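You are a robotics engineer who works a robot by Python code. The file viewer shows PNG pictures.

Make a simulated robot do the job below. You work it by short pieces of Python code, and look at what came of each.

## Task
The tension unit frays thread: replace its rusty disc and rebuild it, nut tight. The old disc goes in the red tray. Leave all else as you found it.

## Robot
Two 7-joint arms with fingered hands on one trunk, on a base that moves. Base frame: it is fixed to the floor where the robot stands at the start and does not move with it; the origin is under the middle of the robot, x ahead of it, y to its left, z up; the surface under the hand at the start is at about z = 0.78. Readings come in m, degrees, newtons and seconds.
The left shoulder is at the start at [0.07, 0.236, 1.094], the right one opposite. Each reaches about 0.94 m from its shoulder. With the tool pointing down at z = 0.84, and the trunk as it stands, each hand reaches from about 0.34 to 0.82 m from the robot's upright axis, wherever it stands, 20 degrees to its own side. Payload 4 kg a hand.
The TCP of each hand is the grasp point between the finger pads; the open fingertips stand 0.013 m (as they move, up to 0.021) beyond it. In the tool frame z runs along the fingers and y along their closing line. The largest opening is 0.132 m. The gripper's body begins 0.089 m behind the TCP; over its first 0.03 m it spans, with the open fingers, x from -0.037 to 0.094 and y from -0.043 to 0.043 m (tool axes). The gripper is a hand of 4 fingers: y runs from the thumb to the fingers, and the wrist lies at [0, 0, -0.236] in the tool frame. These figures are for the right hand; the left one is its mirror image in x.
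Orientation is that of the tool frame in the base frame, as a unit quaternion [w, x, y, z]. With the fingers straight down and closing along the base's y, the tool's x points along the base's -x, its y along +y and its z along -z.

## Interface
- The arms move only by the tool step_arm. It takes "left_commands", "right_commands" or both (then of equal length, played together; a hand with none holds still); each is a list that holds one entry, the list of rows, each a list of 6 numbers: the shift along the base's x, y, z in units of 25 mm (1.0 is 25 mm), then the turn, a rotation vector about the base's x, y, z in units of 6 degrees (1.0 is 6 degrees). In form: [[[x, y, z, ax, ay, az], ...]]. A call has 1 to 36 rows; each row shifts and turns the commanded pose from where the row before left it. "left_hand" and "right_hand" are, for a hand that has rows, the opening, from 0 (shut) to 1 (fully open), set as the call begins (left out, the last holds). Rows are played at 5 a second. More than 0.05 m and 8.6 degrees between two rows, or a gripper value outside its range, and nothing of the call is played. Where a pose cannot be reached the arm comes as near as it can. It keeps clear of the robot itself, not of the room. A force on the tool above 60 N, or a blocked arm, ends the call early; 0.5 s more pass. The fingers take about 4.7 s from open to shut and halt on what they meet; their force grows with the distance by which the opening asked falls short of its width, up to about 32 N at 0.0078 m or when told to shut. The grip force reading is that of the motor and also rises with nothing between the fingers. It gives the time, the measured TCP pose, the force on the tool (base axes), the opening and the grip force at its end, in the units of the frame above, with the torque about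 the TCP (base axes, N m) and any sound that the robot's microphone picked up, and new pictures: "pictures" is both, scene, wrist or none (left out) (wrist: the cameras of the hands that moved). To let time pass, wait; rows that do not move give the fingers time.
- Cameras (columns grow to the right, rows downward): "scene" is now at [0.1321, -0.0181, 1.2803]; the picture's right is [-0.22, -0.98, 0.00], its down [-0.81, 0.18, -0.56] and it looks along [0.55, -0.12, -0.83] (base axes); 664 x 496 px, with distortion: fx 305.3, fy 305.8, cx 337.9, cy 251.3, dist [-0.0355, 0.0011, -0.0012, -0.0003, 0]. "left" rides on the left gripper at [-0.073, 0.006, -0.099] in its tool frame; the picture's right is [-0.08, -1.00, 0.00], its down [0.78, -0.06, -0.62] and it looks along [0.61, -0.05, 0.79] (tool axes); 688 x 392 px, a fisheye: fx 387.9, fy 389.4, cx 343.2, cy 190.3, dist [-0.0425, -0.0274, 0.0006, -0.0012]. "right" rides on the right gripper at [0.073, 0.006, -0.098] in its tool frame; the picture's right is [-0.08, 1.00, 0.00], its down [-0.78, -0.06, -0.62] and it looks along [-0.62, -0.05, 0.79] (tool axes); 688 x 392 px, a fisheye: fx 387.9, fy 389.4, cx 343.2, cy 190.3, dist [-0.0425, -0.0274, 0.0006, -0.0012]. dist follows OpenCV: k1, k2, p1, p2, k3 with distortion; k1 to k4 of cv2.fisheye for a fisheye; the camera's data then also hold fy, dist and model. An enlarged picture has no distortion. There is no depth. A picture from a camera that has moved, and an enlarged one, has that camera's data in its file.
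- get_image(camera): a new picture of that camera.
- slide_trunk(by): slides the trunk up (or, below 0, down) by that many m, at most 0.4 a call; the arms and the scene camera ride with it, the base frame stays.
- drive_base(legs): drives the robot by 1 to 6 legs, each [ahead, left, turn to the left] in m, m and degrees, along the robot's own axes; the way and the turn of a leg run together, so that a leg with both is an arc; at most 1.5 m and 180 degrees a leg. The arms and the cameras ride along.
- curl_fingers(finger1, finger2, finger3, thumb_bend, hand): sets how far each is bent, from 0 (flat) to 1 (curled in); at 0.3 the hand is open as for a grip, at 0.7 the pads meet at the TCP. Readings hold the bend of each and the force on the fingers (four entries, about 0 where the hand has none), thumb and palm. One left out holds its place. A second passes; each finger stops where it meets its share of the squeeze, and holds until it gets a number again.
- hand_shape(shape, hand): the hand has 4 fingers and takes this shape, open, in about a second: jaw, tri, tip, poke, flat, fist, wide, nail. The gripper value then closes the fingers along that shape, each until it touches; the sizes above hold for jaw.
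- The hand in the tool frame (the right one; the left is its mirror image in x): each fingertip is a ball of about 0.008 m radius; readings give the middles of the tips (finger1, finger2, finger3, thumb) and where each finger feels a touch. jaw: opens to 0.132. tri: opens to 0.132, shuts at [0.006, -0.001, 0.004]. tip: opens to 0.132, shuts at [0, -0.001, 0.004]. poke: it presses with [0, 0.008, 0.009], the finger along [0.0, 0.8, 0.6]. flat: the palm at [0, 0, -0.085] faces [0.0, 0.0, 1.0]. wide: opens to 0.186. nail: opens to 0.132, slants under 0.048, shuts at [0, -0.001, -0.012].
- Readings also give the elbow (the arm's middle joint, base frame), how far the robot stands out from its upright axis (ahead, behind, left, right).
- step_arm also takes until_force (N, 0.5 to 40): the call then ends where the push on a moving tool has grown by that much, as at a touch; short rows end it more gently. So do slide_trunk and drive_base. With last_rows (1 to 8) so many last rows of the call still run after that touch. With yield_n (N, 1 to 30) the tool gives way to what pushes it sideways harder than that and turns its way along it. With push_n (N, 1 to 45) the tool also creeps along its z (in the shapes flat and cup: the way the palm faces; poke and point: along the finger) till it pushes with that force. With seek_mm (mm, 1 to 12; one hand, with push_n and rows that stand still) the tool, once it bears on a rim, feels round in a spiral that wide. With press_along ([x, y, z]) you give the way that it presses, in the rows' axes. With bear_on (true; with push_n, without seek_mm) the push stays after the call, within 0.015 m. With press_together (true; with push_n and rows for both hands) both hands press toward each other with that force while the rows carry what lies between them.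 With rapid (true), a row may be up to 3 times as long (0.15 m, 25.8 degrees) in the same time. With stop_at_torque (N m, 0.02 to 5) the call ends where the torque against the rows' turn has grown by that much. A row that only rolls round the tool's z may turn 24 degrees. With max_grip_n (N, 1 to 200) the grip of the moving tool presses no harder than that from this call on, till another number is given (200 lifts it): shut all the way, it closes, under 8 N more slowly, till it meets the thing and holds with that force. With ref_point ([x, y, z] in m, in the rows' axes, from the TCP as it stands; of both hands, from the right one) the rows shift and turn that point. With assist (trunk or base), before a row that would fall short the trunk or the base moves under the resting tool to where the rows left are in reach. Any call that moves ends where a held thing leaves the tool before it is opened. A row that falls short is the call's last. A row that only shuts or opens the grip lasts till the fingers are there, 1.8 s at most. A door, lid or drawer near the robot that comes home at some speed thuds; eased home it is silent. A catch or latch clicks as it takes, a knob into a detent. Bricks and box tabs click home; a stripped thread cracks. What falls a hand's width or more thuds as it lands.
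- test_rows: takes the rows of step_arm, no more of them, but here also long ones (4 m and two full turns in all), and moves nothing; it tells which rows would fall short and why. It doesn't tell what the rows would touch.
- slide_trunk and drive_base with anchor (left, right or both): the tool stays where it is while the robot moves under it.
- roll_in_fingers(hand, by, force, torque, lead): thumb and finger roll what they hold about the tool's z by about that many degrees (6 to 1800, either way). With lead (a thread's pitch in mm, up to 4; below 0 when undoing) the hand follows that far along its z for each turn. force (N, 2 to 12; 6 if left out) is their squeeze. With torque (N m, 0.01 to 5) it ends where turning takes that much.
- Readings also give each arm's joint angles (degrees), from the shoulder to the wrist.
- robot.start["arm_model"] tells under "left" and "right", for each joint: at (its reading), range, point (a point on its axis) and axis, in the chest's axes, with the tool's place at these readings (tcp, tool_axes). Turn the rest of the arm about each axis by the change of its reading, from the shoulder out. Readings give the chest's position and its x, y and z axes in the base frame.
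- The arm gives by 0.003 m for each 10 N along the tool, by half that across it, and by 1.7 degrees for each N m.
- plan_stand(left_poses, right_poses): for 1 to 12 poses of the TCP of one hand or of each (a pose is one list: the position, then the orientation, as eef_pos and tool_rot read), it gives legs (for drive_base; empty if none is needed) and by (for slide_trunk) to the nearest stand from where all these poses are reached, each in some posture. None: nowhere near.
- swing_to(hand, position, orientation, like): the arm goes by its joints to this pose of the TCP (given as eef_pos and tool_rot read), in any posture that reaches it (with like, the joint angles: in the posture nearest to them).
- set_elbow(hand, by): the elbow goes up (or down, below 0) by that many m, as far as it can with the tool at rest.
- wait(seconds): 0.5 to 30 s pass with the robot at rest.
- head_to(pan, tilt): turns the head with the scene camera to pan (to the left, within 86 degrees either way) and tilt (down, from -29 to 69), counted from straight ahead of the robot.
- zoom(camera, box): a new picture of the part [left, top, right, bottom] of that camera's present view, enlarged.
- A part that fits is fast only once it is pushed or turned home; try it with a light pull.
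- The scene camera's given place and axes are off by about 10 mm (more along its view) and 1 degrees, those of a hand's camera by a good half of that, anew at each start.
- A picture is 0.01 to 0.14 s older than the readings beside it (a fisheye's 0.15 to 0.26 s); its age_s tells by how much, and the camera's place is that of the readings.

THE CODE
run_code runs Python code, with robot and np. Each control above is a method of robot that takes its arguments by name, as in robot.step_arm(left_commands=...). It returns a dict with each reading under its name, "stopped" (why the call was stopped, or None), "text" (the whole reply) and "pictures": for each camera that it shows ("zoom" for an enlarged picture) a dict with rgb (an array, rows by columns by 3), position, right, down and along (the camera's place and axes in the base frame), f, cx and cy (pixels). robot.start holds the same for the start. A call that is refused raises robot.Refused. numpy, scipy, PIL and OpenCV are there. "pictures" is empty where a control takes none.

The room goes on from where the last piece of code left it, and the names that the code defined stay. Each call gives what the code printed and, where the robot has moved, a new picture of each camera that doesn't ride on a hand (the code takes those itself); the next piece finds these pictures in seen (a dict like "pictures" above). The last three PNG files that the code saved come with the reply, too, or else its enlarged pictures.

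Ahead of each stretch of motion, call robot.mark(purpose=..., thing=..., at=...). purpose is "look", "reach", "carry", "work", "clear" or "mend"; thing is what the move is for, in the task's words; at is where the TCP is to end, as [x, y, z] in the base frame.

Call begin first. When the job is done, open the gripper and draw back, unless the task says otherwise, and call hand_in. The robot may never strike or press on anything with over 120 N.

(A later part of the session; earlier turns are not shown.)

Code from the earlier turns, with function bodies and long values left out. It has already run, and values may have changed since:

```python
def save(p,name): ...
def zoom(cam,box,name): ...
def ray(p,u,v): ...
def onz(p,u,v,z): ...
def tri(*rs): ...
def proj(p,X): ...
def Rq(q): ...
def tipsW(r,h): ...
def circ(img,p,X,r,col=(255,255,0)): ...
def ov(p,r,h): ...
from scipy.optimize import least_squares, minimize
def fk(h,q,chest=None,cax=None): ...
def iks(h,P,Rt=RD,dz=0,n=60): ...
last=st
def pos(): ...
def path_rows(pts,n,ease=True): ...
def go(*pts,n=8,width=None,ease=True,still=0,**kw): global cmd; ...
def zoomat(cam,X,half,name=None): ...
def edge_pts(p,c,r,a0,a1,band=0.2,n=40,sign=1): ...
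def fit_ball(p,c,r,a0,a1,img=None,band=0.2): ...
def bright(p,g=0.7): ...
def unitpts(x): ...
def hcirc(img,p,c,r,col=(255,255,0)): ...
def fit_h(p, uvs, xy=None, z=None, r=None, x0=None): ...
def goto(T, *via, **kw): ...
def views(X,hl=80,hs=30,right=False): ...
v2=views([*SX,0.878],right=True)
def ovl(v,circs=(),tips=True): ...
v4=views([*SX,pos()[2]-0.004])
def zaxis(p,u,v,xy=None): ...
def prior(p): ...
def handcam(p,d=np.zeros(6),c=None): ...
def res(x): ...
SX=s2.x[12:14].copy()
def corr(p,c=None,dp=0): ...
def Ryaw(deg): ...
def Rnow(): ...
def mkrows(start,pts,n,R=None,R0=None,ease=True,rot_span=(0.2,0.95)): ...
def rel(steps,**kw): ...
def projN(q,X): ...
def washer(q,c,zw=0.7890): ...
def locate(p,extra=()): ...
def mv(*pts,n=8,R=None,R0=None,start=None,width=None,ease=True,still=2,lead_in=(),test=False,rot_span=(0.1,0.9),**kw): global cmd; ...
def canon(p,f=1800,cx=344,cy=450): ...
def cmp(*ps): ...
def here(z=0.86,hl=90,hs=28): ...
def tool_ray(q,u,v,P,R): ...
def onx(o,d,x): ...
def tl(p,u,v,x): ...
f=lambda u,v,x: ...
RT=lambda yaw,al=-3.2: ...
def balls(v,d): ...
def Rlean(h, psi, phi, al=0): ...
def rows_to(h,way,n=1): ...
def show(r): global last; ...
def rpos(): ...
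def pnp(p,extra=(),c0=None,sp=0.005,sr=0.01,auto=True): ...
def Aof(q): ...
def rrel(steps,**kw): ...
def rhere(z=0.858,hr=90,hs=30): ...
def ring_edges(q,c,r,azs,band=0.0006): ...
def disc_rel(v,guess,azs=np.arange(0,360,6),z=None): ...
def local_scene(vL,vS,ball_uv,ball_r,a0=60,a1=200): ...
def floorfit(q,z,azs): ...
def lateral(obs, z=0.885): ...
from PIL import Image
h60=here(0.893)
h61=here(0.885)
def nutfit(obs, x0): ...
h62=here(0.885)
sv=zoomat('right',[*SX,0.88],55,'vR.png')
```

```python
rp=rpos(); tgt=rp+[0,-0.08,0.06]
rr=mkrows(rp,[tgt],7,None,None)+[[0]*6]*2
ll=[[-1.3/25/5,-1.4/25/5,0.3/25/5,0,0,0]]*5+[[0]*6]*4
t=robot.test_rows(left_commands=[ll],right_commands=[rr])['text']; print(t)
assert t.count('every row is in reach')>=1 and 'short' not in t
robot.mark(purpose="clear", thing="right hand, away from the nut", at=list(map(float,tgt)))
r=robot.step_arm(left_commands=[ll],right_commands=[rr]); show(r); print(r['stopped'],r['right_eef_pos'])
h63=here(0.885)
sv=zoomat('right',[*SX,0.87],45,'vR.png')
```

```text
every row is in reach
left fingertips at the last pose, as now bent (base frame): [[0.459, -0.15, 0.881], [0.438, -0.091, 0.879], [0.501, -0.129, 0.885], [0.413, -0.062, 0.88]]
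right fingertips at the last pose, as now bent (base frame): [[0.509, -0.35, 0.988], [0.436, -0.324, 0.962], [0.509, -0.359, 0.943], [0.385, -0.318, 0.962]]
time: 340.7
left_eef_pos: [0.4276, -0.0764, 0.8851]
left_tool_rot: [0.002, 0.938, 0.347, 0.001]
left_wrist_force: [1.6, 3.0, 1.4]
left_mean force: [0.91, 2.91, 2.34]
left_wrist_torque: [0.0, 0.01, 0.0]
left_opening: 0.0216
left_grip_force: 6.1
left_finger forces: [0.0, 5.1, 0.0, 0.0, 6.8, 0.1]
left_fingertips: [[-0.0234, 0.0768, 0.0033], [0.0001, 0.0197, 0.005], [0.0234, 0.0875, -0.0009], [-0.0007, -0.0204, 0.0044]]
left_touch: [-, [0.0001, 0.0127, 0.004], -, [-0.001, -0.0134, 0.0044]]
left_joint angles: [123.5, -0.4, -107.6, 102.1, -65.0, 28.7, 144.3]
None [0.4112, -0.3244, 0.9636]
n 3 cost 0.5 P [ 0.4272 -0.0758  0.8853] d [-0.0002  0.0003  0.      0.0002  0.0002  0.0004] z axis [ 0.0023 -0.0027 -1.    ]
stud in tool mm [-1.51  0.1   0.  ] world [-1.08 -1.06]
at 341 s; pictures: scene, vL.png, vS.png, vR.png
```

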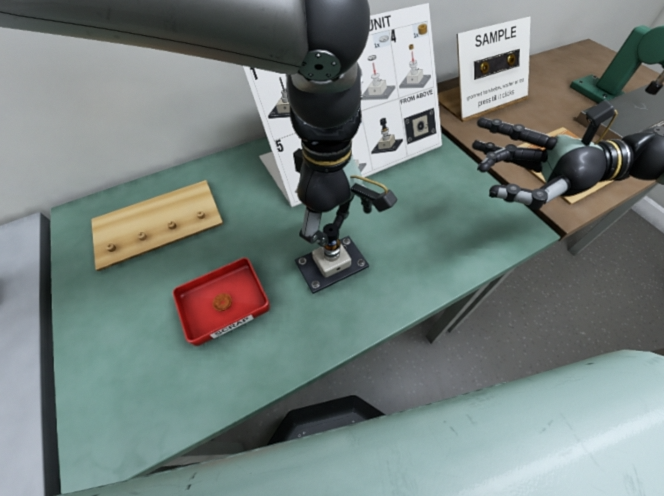

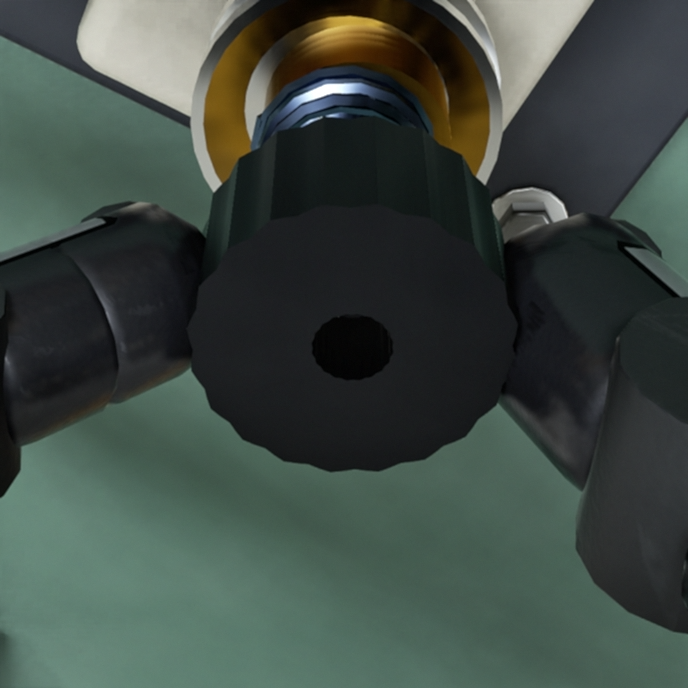

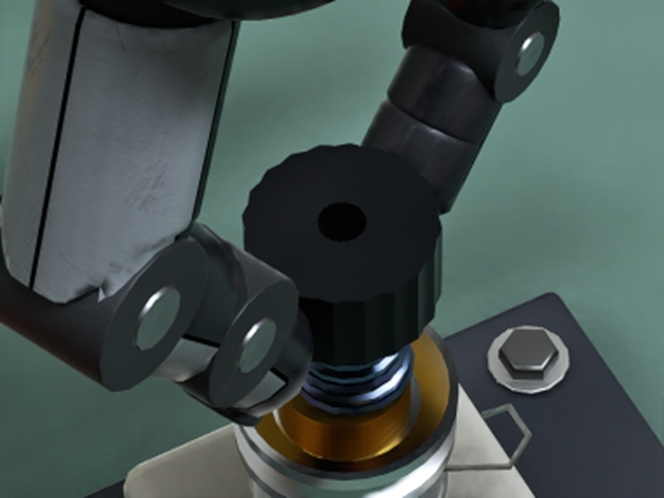

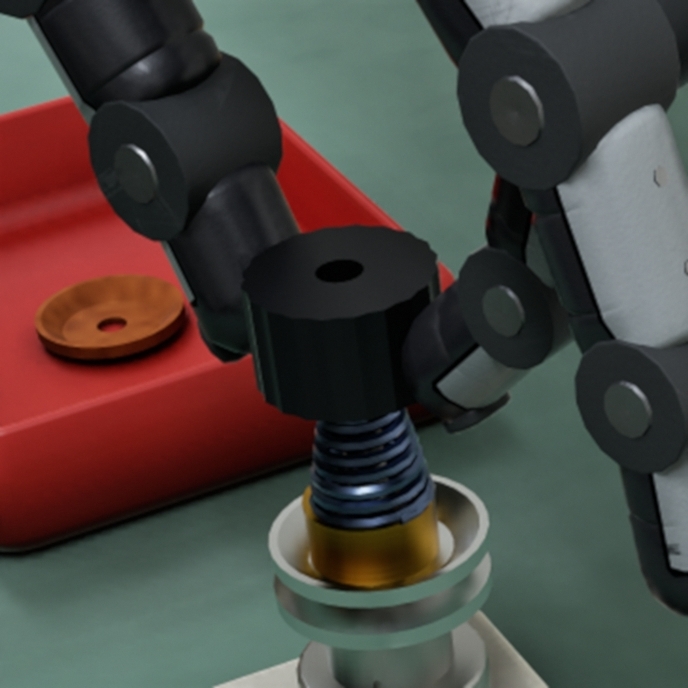

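```python
sv0=sv
robot.mark(purpose="work", thing="nut", at=[float(SX[0]),float(SX[1]),0.8815])
r=robot.roll_in_fingers(hand='left',by=540,force=6,lead=1.0,torque=0.12); show(r); print(r['stopped']); print(r['text'][-420:])
h64=here(0.885)
sv=zoomat('right',[*SX,0.87],45,'vR.png')
```

```text
time: 367.3
left_eef_pos: [0.4268, -0.0785, 0.8835]
left_tool_rot: [0.0, -0.343, 0.939, 0.003]
left_wrist_force: [-0.3, -0.3, 0.2]
left_mean force: [0.22, 0.42, -0.25]
left_wrist_torque: [-0.02, 0.0, -0.01]
left_opening: 0.0318
left_grip_force: 0.2
left_finger forces: [0.0, 0.1, 0.1, 0.0, 0.0, 0.0]
left_fingertips: [[-0.0222, 0.1013, -0.0109], [0.0002, 0.0249, 0.0065], [0.0226, 0.1018, -0.0117], [-0.0007, -0.0267, 0.0037]]
left_joint angles: [119.4, -0.2, -103.7, 100.7, -71.0, 26.3, -38.1]
fingers rolled: 540.0
strokes: 4
None
]
right_joint angles: [12.5, 109.4, -48.3, 111.6, 28.0, 66.9, 172.1]
right_elbow: [0.0713, -0.574, 1.1913]
trunk travel left (down, up): [-0.575, 0.365]
robot x, y, heading: [0.0002, -0.0024, 0.1]
stands out: [0.522, 0.288, 0.295, 0.639]
chest position: [0.0032, -0.0022, 1.0958]
chest axes: [[1.0, 0.0, -0.0027], [0.0, 1.0, 0.0023], [0.0027, -0.0023, 1.0]]
head pan, tilt: [-12.6, 55.5]
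fingers rolled: 540.0
strokes: 4
n 2 cost 0.3 P [ 0.4271 -0.0769  0.883 ] d [ 0.0003  0.0004 -0.      0.0002 -0.0001  0.0001] z axis [-0.002   0.0057 -1.    ]
stud in tool mm [0.72 0.64 0.  ] world [-0.96  0.03]
at 367 s; pictures: scene, vL.png, vS.png, vR.png
```

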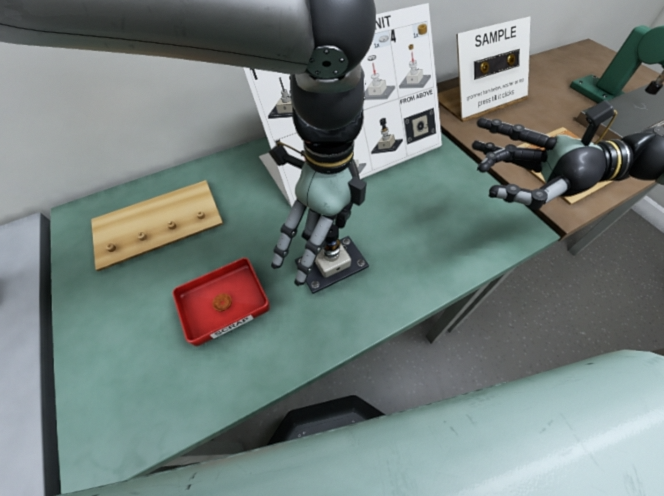

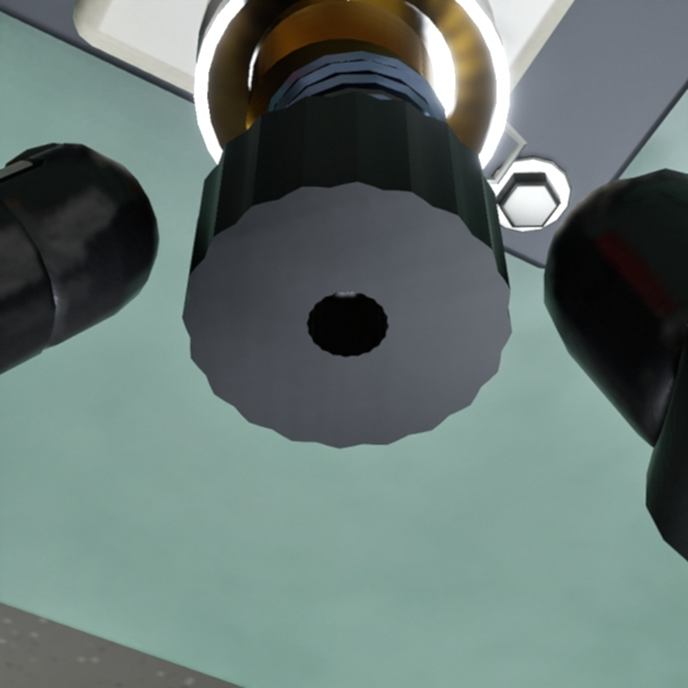

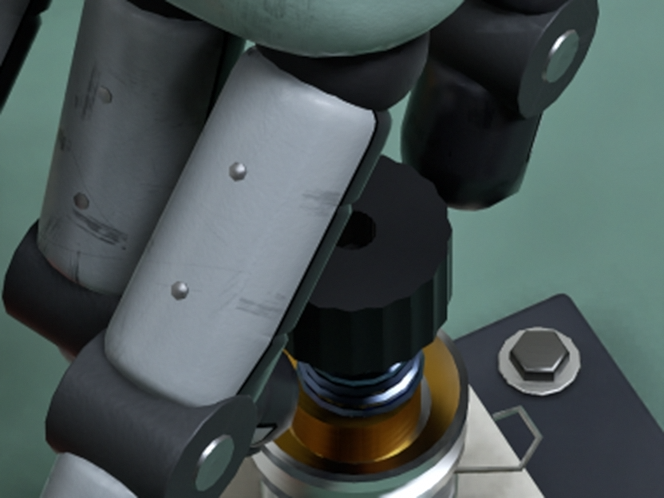

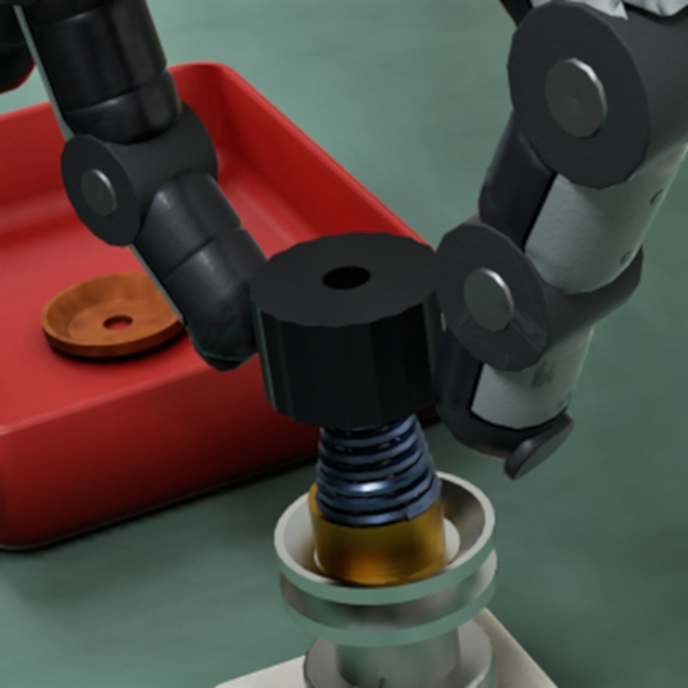

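```python
r=robot.roll_in_fingers(hand='left',by=1100,force=8,lead=1.0,torque=0.16); show(r); print(r['stopped']); print(r['text'][-300:])
h65=here(0.885)
sv=zoomat('right',[*SX,0.87],45,'vR.png')
```

```text
time: 429.7
left_eef_pos: [0.4247, -0.0784, 0.8794]
left_tool_rot: [0.003, -0.169, 0.986, 0.002]
left_wrist_force: [-0.5, 0.5, -0.6]
left_mean force: [-1.04, -0.43, -0.04]
left_wrist_torque: [0.0, 0.03, -0.02]
left_opening: 0.0266
left_grip_force: 0.0
left_finger forces: [0.0, 0.0, 0.0, 0.0, 0.0, 0.0]
left_fingertips: [[-0.0233, 0.0991, -0.0095], [-0.0002, 0.0221, 0.0059], [0.0233, 0.0999, -0.0097], [0.0002, -0.0235, 0.004]]
left_joint angles: [113.6, 0.5, -97.7, 99.9, -78.6, 21.5, -60.6]
fingers rolled: 1100.0
strokes: 8
None
eft (down, up): [-0.575, 0.365]
robot x, y, heading: [0.0002, -0.0024, 0.1]
stands out: [0.522, 0.288, 0.292, 0.639]
chest position: [0.0033, -0.0022, 1.0958]
chest axes: [[1.0, 0.0, -0.0027], [0.0, 1.0, 0.0022], [0.0027, -0.0022, 1.0]]
head pan, tilt: [-12.6, 55.5]
fingers rolled: 1100.0
strokes: 8
n 3 cost 2.6 P [ 0.4253 -0.0775  0.8797] d [ 0.0002  0.0005  0.0003  0.0007 -0.0003  0.0014] z axis [ 0.0058  0.0048 -1.    ]
stud in tool mm [-0.98  0.32  0.01] world [0.81 0.63]
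at 430 s; pictures: scene, vL.png, vS.png, vR.png
```

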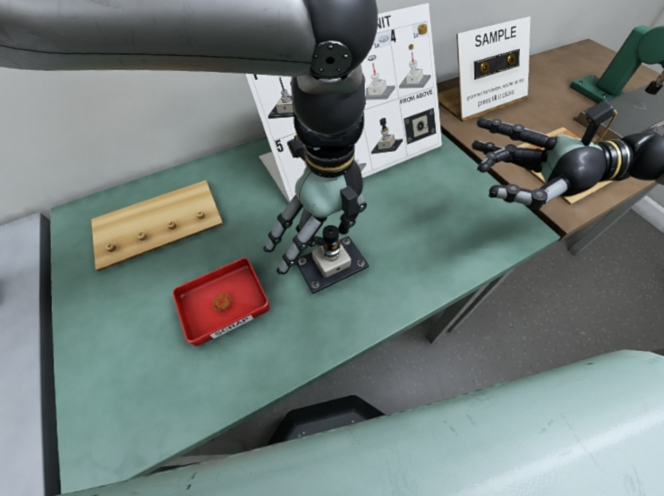

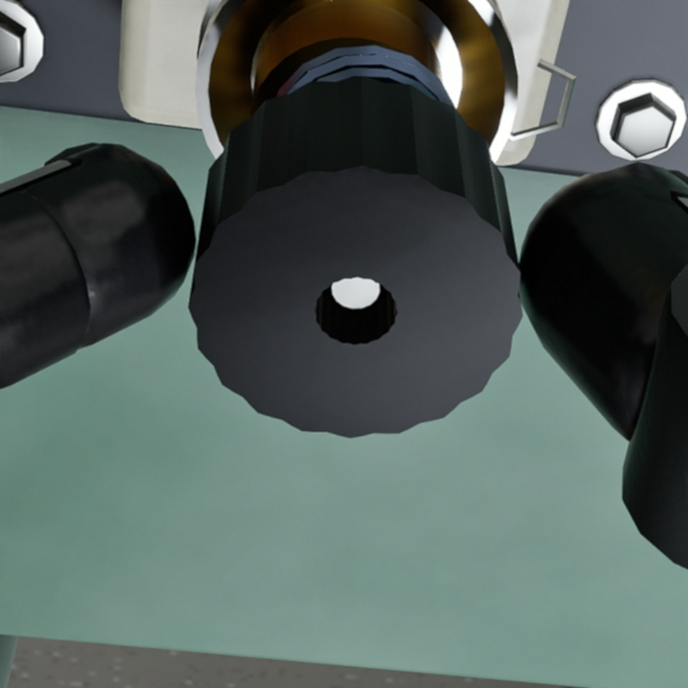

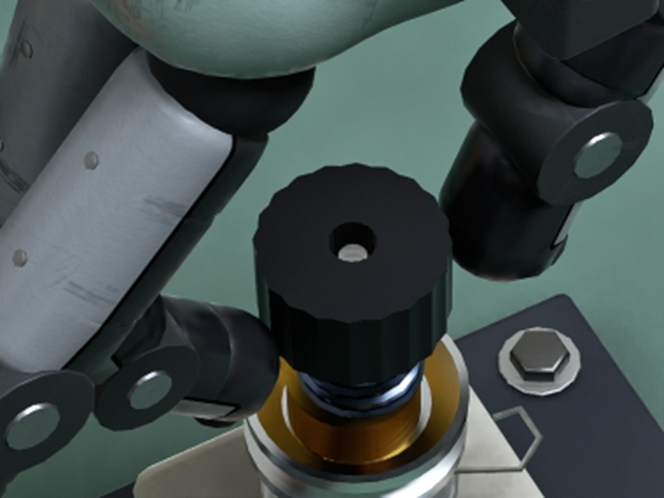

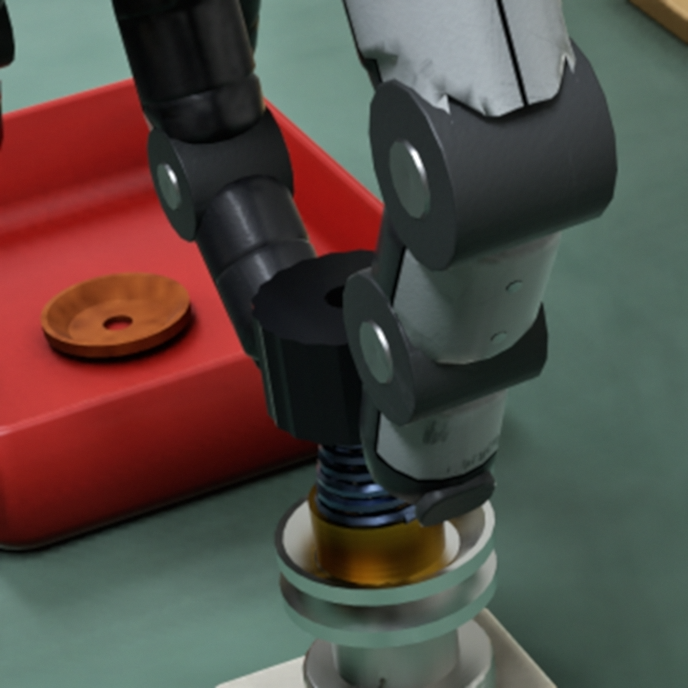

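```python
print('scene',zaxis(h65[3][1],353,242),'ref',zaxis(v2[1],346,216))
def crop(p,c,h,g=0.5,s=4):
    im=np.clip((p['rgb']/255.)**g*255,0,255).astype('uint8')
    return np.array(Image.fromarray(im).crop((c[0]-h,c[1]-h,c[0]+h,c[1]+h)).resize((2*h*s,2*h*s),Image.BICUBIC))
Image.fromarray(np.hstack([crop(v2[1],(346,216+80),190,s=2),crop(h65[3][1],(353,242+80),190,s=2)])).save('a.png')
Image.fromarray(np.hstack([crop(v2[1],(346,216),40,s=8),crop(h65[3][1],(353,242),40,s=8)])).save('b.png')
cmp(v2[0],h65[3][0])
```

```text
scene (array([ 0.4261, -0.0769,  0.885 ]), [5.869701384455592e-06, 5.869701384426427e-06]) ref (array([ 0.4261, -0.0769,  0.8853]), [1.6528064199206008e-05, 1.6528064199231663e-05])
at 430 s; pictures: a.png, b.png, cmp.png
```

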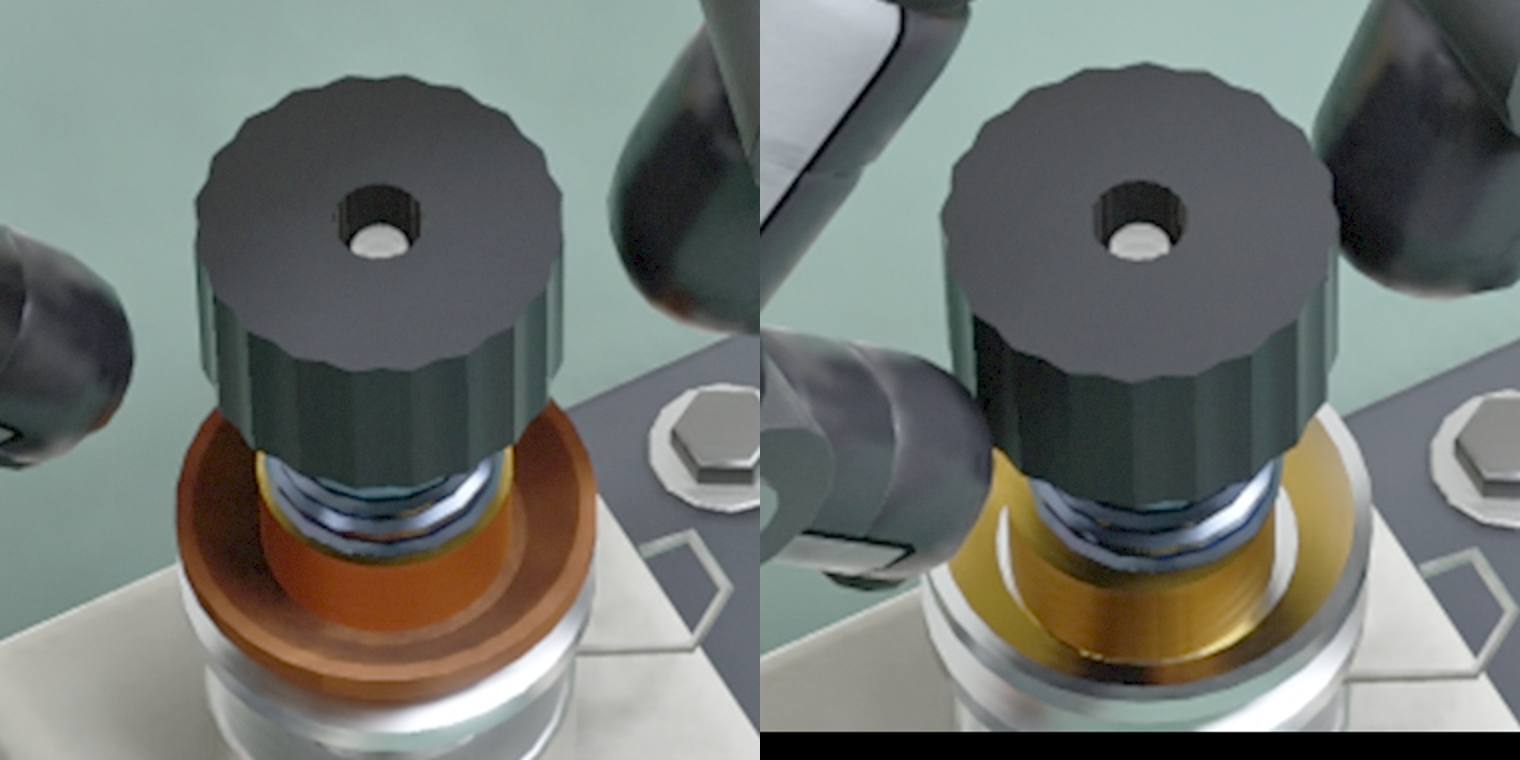

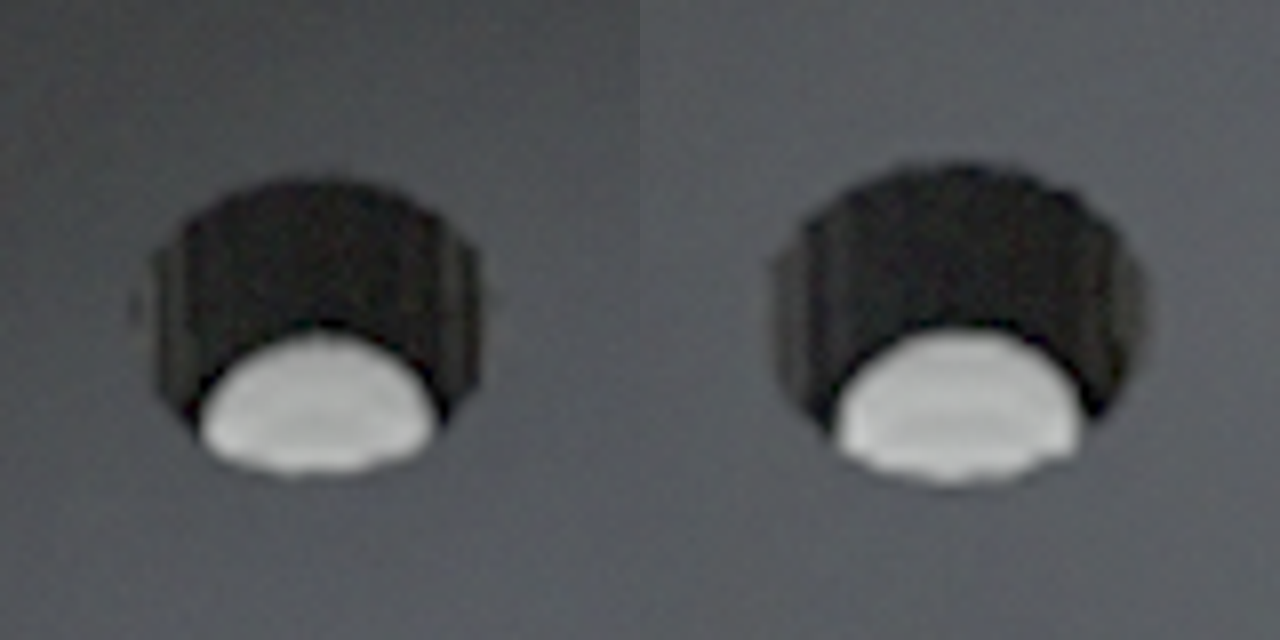

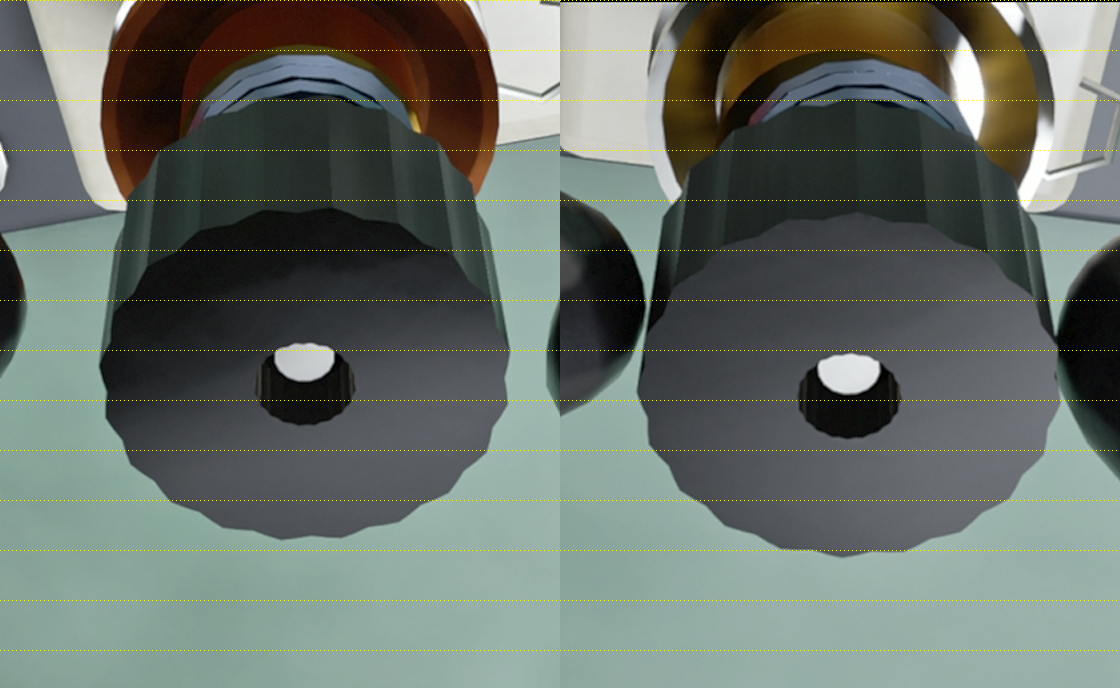

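```python
robot.mark(purpose="work", thing="nut", at=[float(SX[0]),float(SX[1]),0.8815])
r=rel([(0.7,0.6,1.6),(0,0,0),(0,0,0)],width=0,max_grip_n=12)
g0=views([*SX,0.885],hl=90,hs=28)
r=robot.step_arm(left_commands=[[[0,0,0,0,0,-0.5]]*16],stop_at_torque=0.15); show(r); print(r['stopped'])
print([l for l in r['text'].split('\n') if 'sound' in l or 'heard' in l])
g1=views([*SX,0.885],hl=90,hs=28)
cmp(g0[0],g1[0])
Image.fromarray(np.hstack([crop(g0[1],(348,280),190,s=2),crop(g1[1],(348,280),190,s=2)])).save('a.png')
```

```text
time: 431.6
left_eef_pos: [0.4249, -0.0782, 0.8798]
left_tool_rot: [0.002, -0.168, 0.986, 0.001]
left_wrist_force: [-1.7, 0.1, 0.5]
left_mean force: [-0.25, -0.45, -0.12]
left_wrist_torque: [-0.02, 0.02, 0.03]
left_opening: 0.0209
left_grip_force: 12.1
left_finger forces: [0.0, 10.1, 0.0, 0.0, 10.5, 0.0]
left_fingertips: [[-0.023, 0.0852, 0.0013], [0.0, 0.0184, 0.0048], [0.023, 0.0834, 0.0012], [-0.0003, -0.0205, 0.0055]]
left_touch: [-, [0.0006, 0.0129, 0.0047], -, [0.0004, -0.0122, 0.0041]]
left_joint angles: [114.6, 0.5, -98.7, 100.2, -77.3, 22.3, -60.3]
stopped None
time: 432.9
left_eef_pos: [0.4268, -0.0782, 0.8805]
left_tool_rot: [0.0, -0.105, 0.995, 0.005]
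left_wrist_force: [-0.2, -1.0, -0.9]
left_wrist_torque: [-0.02, -0.02, 0.12]
left_opening: 0.0207
left_grip_force: 12.2
left_finger forces: [0.0, 10.8, 0.1, 0.1, 11.5, 0.0]
left_fingertips: [[-0.023, 0.0784, 0.0027], [0.0, 0.0184, 0.0048], [0.0234, 0.078, 0.0039], [-0.0003, -0.0205, 0.0055]]
left_touch: [-, [-0.0022, 0.0129, 0.0045], -, [0.0018, -0.0125, 0.0039]]
left_joint angles: [119.0, -0.4, -103.5, 100.7, -71.4, 25.9, -66.2]
stopped in row 4 (left hand): the torque grew by the amount asked; the commanded pose is now the measured one
stopped in row 4 (left hand): the torque grew by the amount asked; the commanded pose is now the measured one
[]
at 433 s; pictures: scene, vS.png, cmp.png, a.png
```

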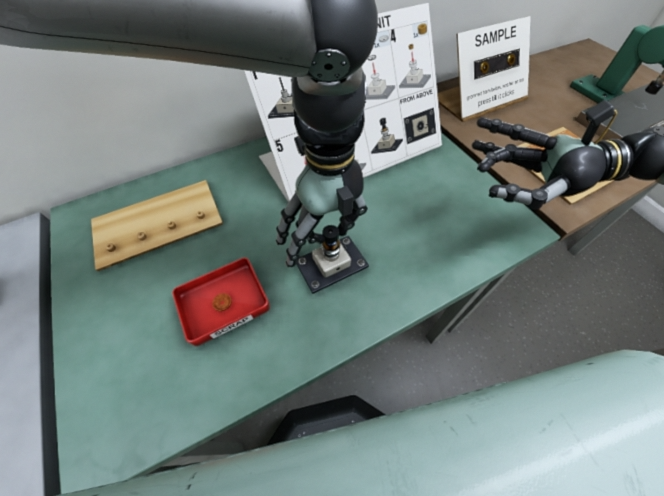

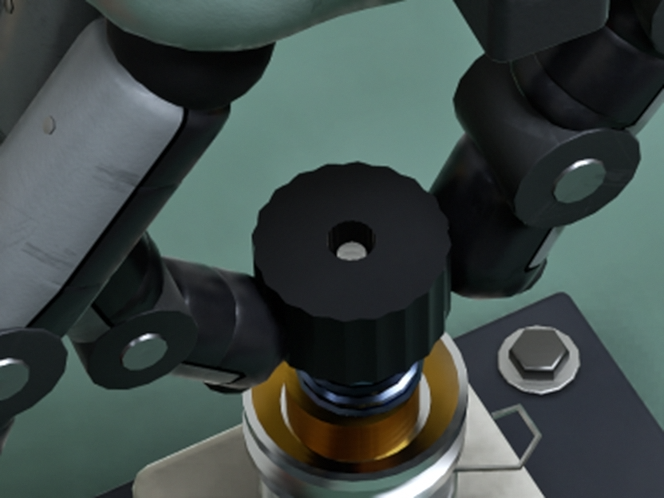

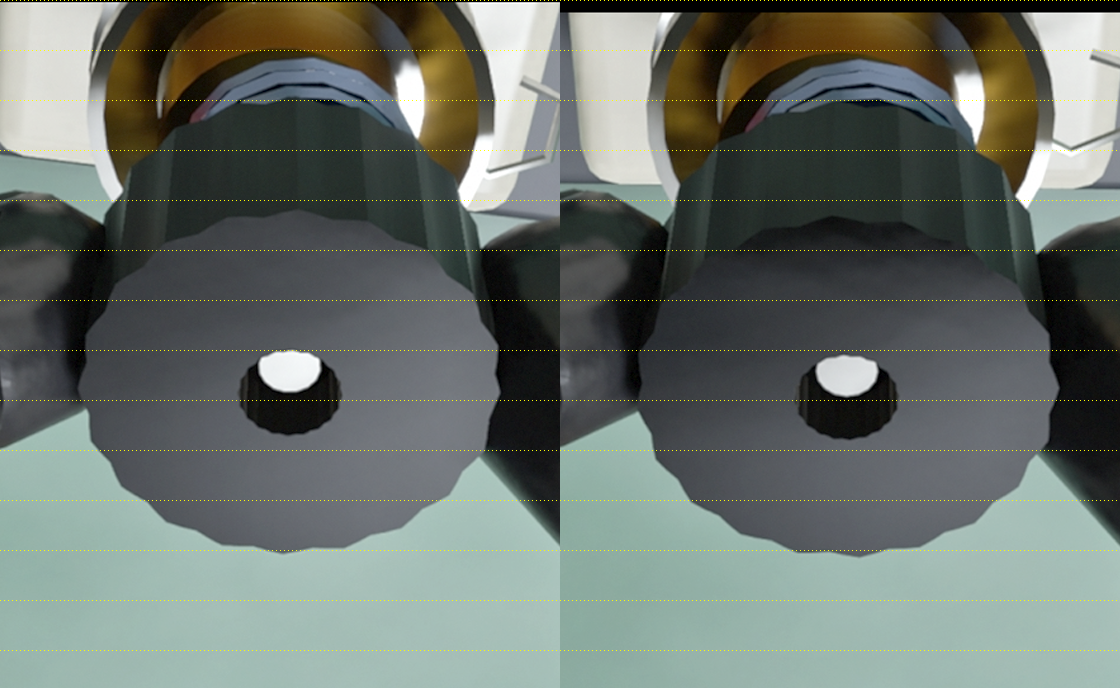

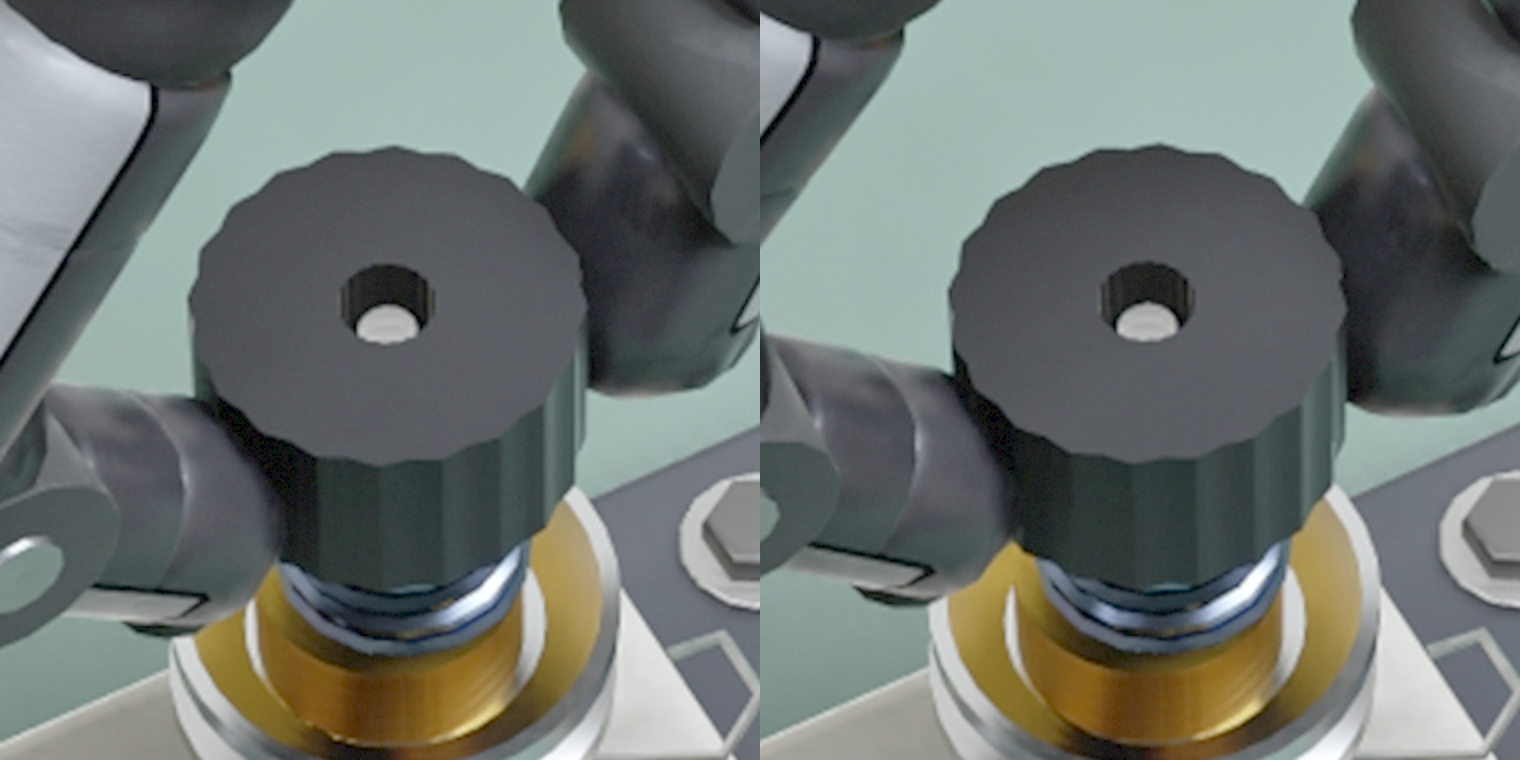

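```python
p0=pos(); T=p0+[-0.01,0.15,0.13]
robot.mark(purpose="clear", thing="nut", at=list(map(float,T)))
r=mv(p0+[0,0,0.05],p0+[0,0.02,0.10],T,start=p0,n=12,lead_in=[(0,0,0)]*4,width=0.05,test=True,still=2)
zF=zoomat('scene',[SX[0]+0.007,SX[1]+0.003,0.84],45,'vS.png')
sv=zoomat('right',[*SX,0.86],45,'vR.png')
zc=robot.zoom(camera='scene',box=[225,0,455,210])['pictures']['zoom']; Image.fromarray(zc['rgb']).save('card.png')
```

```text
time: 438.4
left_eef_pos: [0.4139, 0.0731, 1.0079]
left_tool_rot: [0.0, -0.102, 0.995, 0.004]
left_wrist_force: [-0.5, -0.7, -0.5]
left_mean force: [-0.26, 0.07, 0.07]
left_wrist_torque: [0.02, -0.02, -0.04]
left_opening: 0.0499
left_grip_force: 0.0
left_finger forces: [0.1, 0.1, 0.0, 0.0, 0.0, 0.0]
left_fingertips: [[-0.0227, 0.1023, -0.0121], [-0.0001, 0.0331, 0.0059], [0.0228, 0.0991, -0.0093], [0.0001, -0.0346, 0.004]]
left_joint angles: [142.1, 22.7, -109.5, 116.2, -70.6, 43.5, -75.7]
stopped None aim [0.4168 0.0718 1.0105]
at 438 s; pictures: scene, vS.png, vR.png, card.png
```

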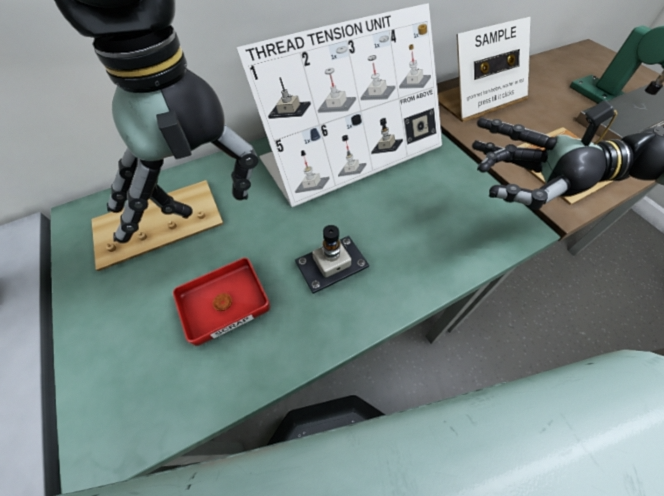

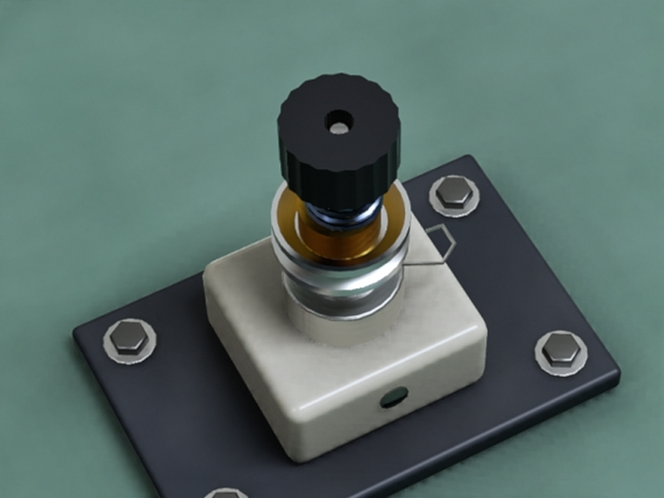

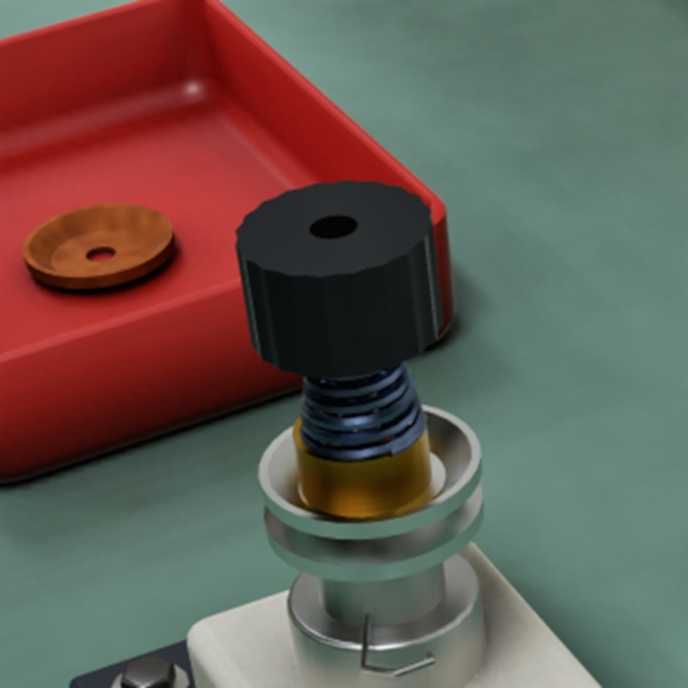

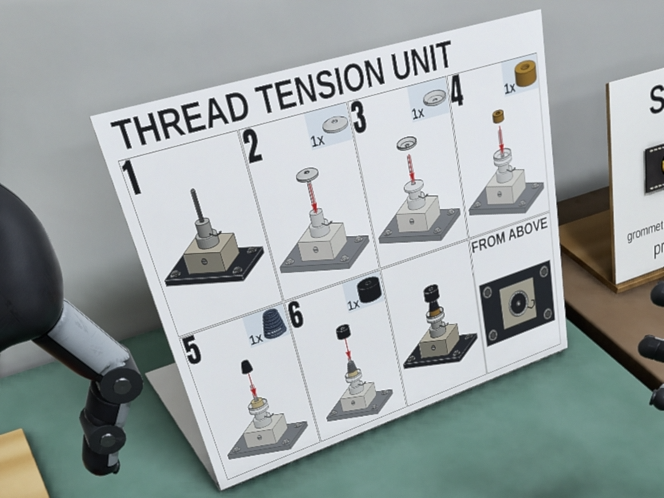

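```python
s0=robot.start['pictures']['scene']; s1=robot.get_image(camera='scene')['pictures']['scene']
Image.fromarray(np.hstack([s0['rgb'],s1['rgb']])).save('a.png')
print(last['text'])
```

```text
time: 438.4
left_eef_pos: [0.4139, 0.0731, 1.0079]
left_tool_rot: [0.0, -0.102, 0.995, 0.004]
left_wrist_force: [-0.5, -0.7, -0.5]
left_mean force: [-0.26, 0.07, 0.07]
left_wrist_torque: [0.02, -0.02, -0.04]
left_opening: 0.0499
left_grip_force: 0.0
left_shape: tip
left_bend: [0.01, 0.55, 0.04, 0.55]
left_finger forces: [0.1, 0.1, 0.0, 0.0, 0.0, 0.0]
left_fingertips: [[-0.0227, 0.1023, -0.0121], [-0.0001, 0.0331, 0.0059], [0.0228, 0.0991, -0.0093], [0.0001, -0.0346, 0.004]]
left_joint angles: [142.1, 22.7, -109.5, 116.2, -70.6, 43.5, -75.7]
left_elbow: [0.282, 0.3409, 1.3521]
right_eef_pos: [0.4112, -0.3245, 0.9634]
right_tool_rot: [-0.417, 0.583, 0.492, 0.494]
right_wrist_force: [-0.2, -0.1, 0.4]
right_mean force: [-0.04, 0.09, 0.34]
right_wrist_torque: [-0.02, -0.02, 0.01]
right_opening: 0.0332
right_grip_force: 0.2
right_shape: tip
right_bend: [0.01, 0.6, 0.0, 0.6]
right_finger forces: [0.0, 0.1, 0.1, 0.1, 0.0, 0.0]
right_fingertips: [[0.0225, 0.1022, -0.0116], [0.0003, 0.025, 0.005], [-0.023, 0.1026, -0.013], [0.0005, -0.0257, 0.0027]]
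right_joint angles: [12.5, 109.3, -48.3, 111.4, 28.0, 67.0, 172.1]
right_elbow: [0.0713, -0.574, 1.1913]
left joints allow a turn about the tool's z of: [100.0, -250.0]
trunk travel left (down, up): [-0.575, 0.365]
robot x, y, heading: [0.0002, -0.0024, 0.1]
stands out: [0.522, 0.288, 0.41, 0.638]
chest position: [0.0023, -0.0025, 1.0939]
chest axes: [[1.0, 0.0, -0.0024], [0.0, 1.0, 0.0016], [0.0024, -0.0016, 1.0]]
head pan, tilt: [-12.6, 55.5]
at 438 s; pictures: a.png
```

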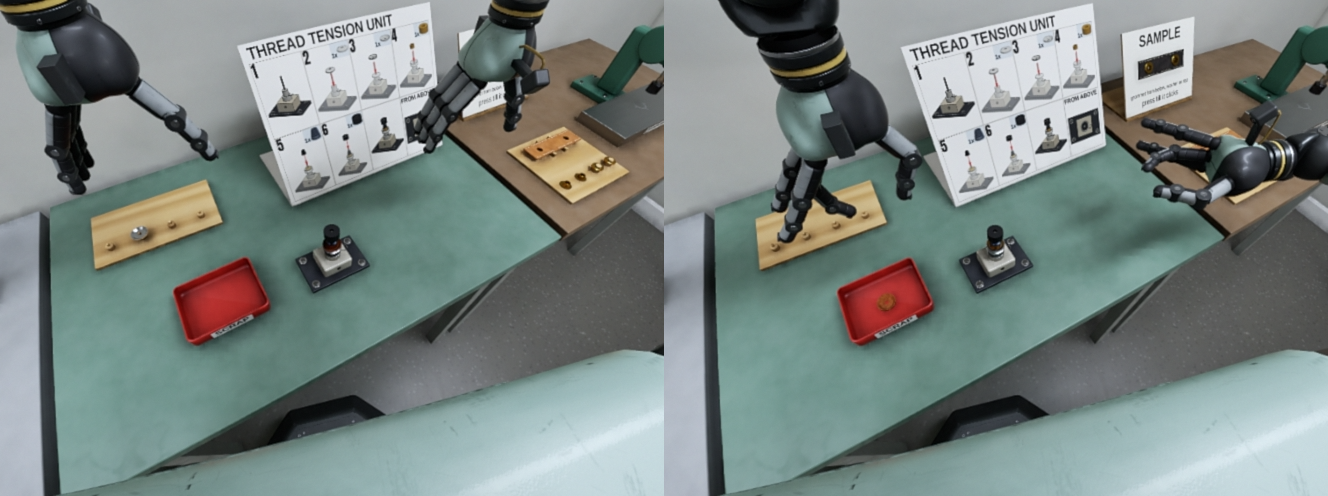

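Request:
hand_in()

```text
Handed in.
```

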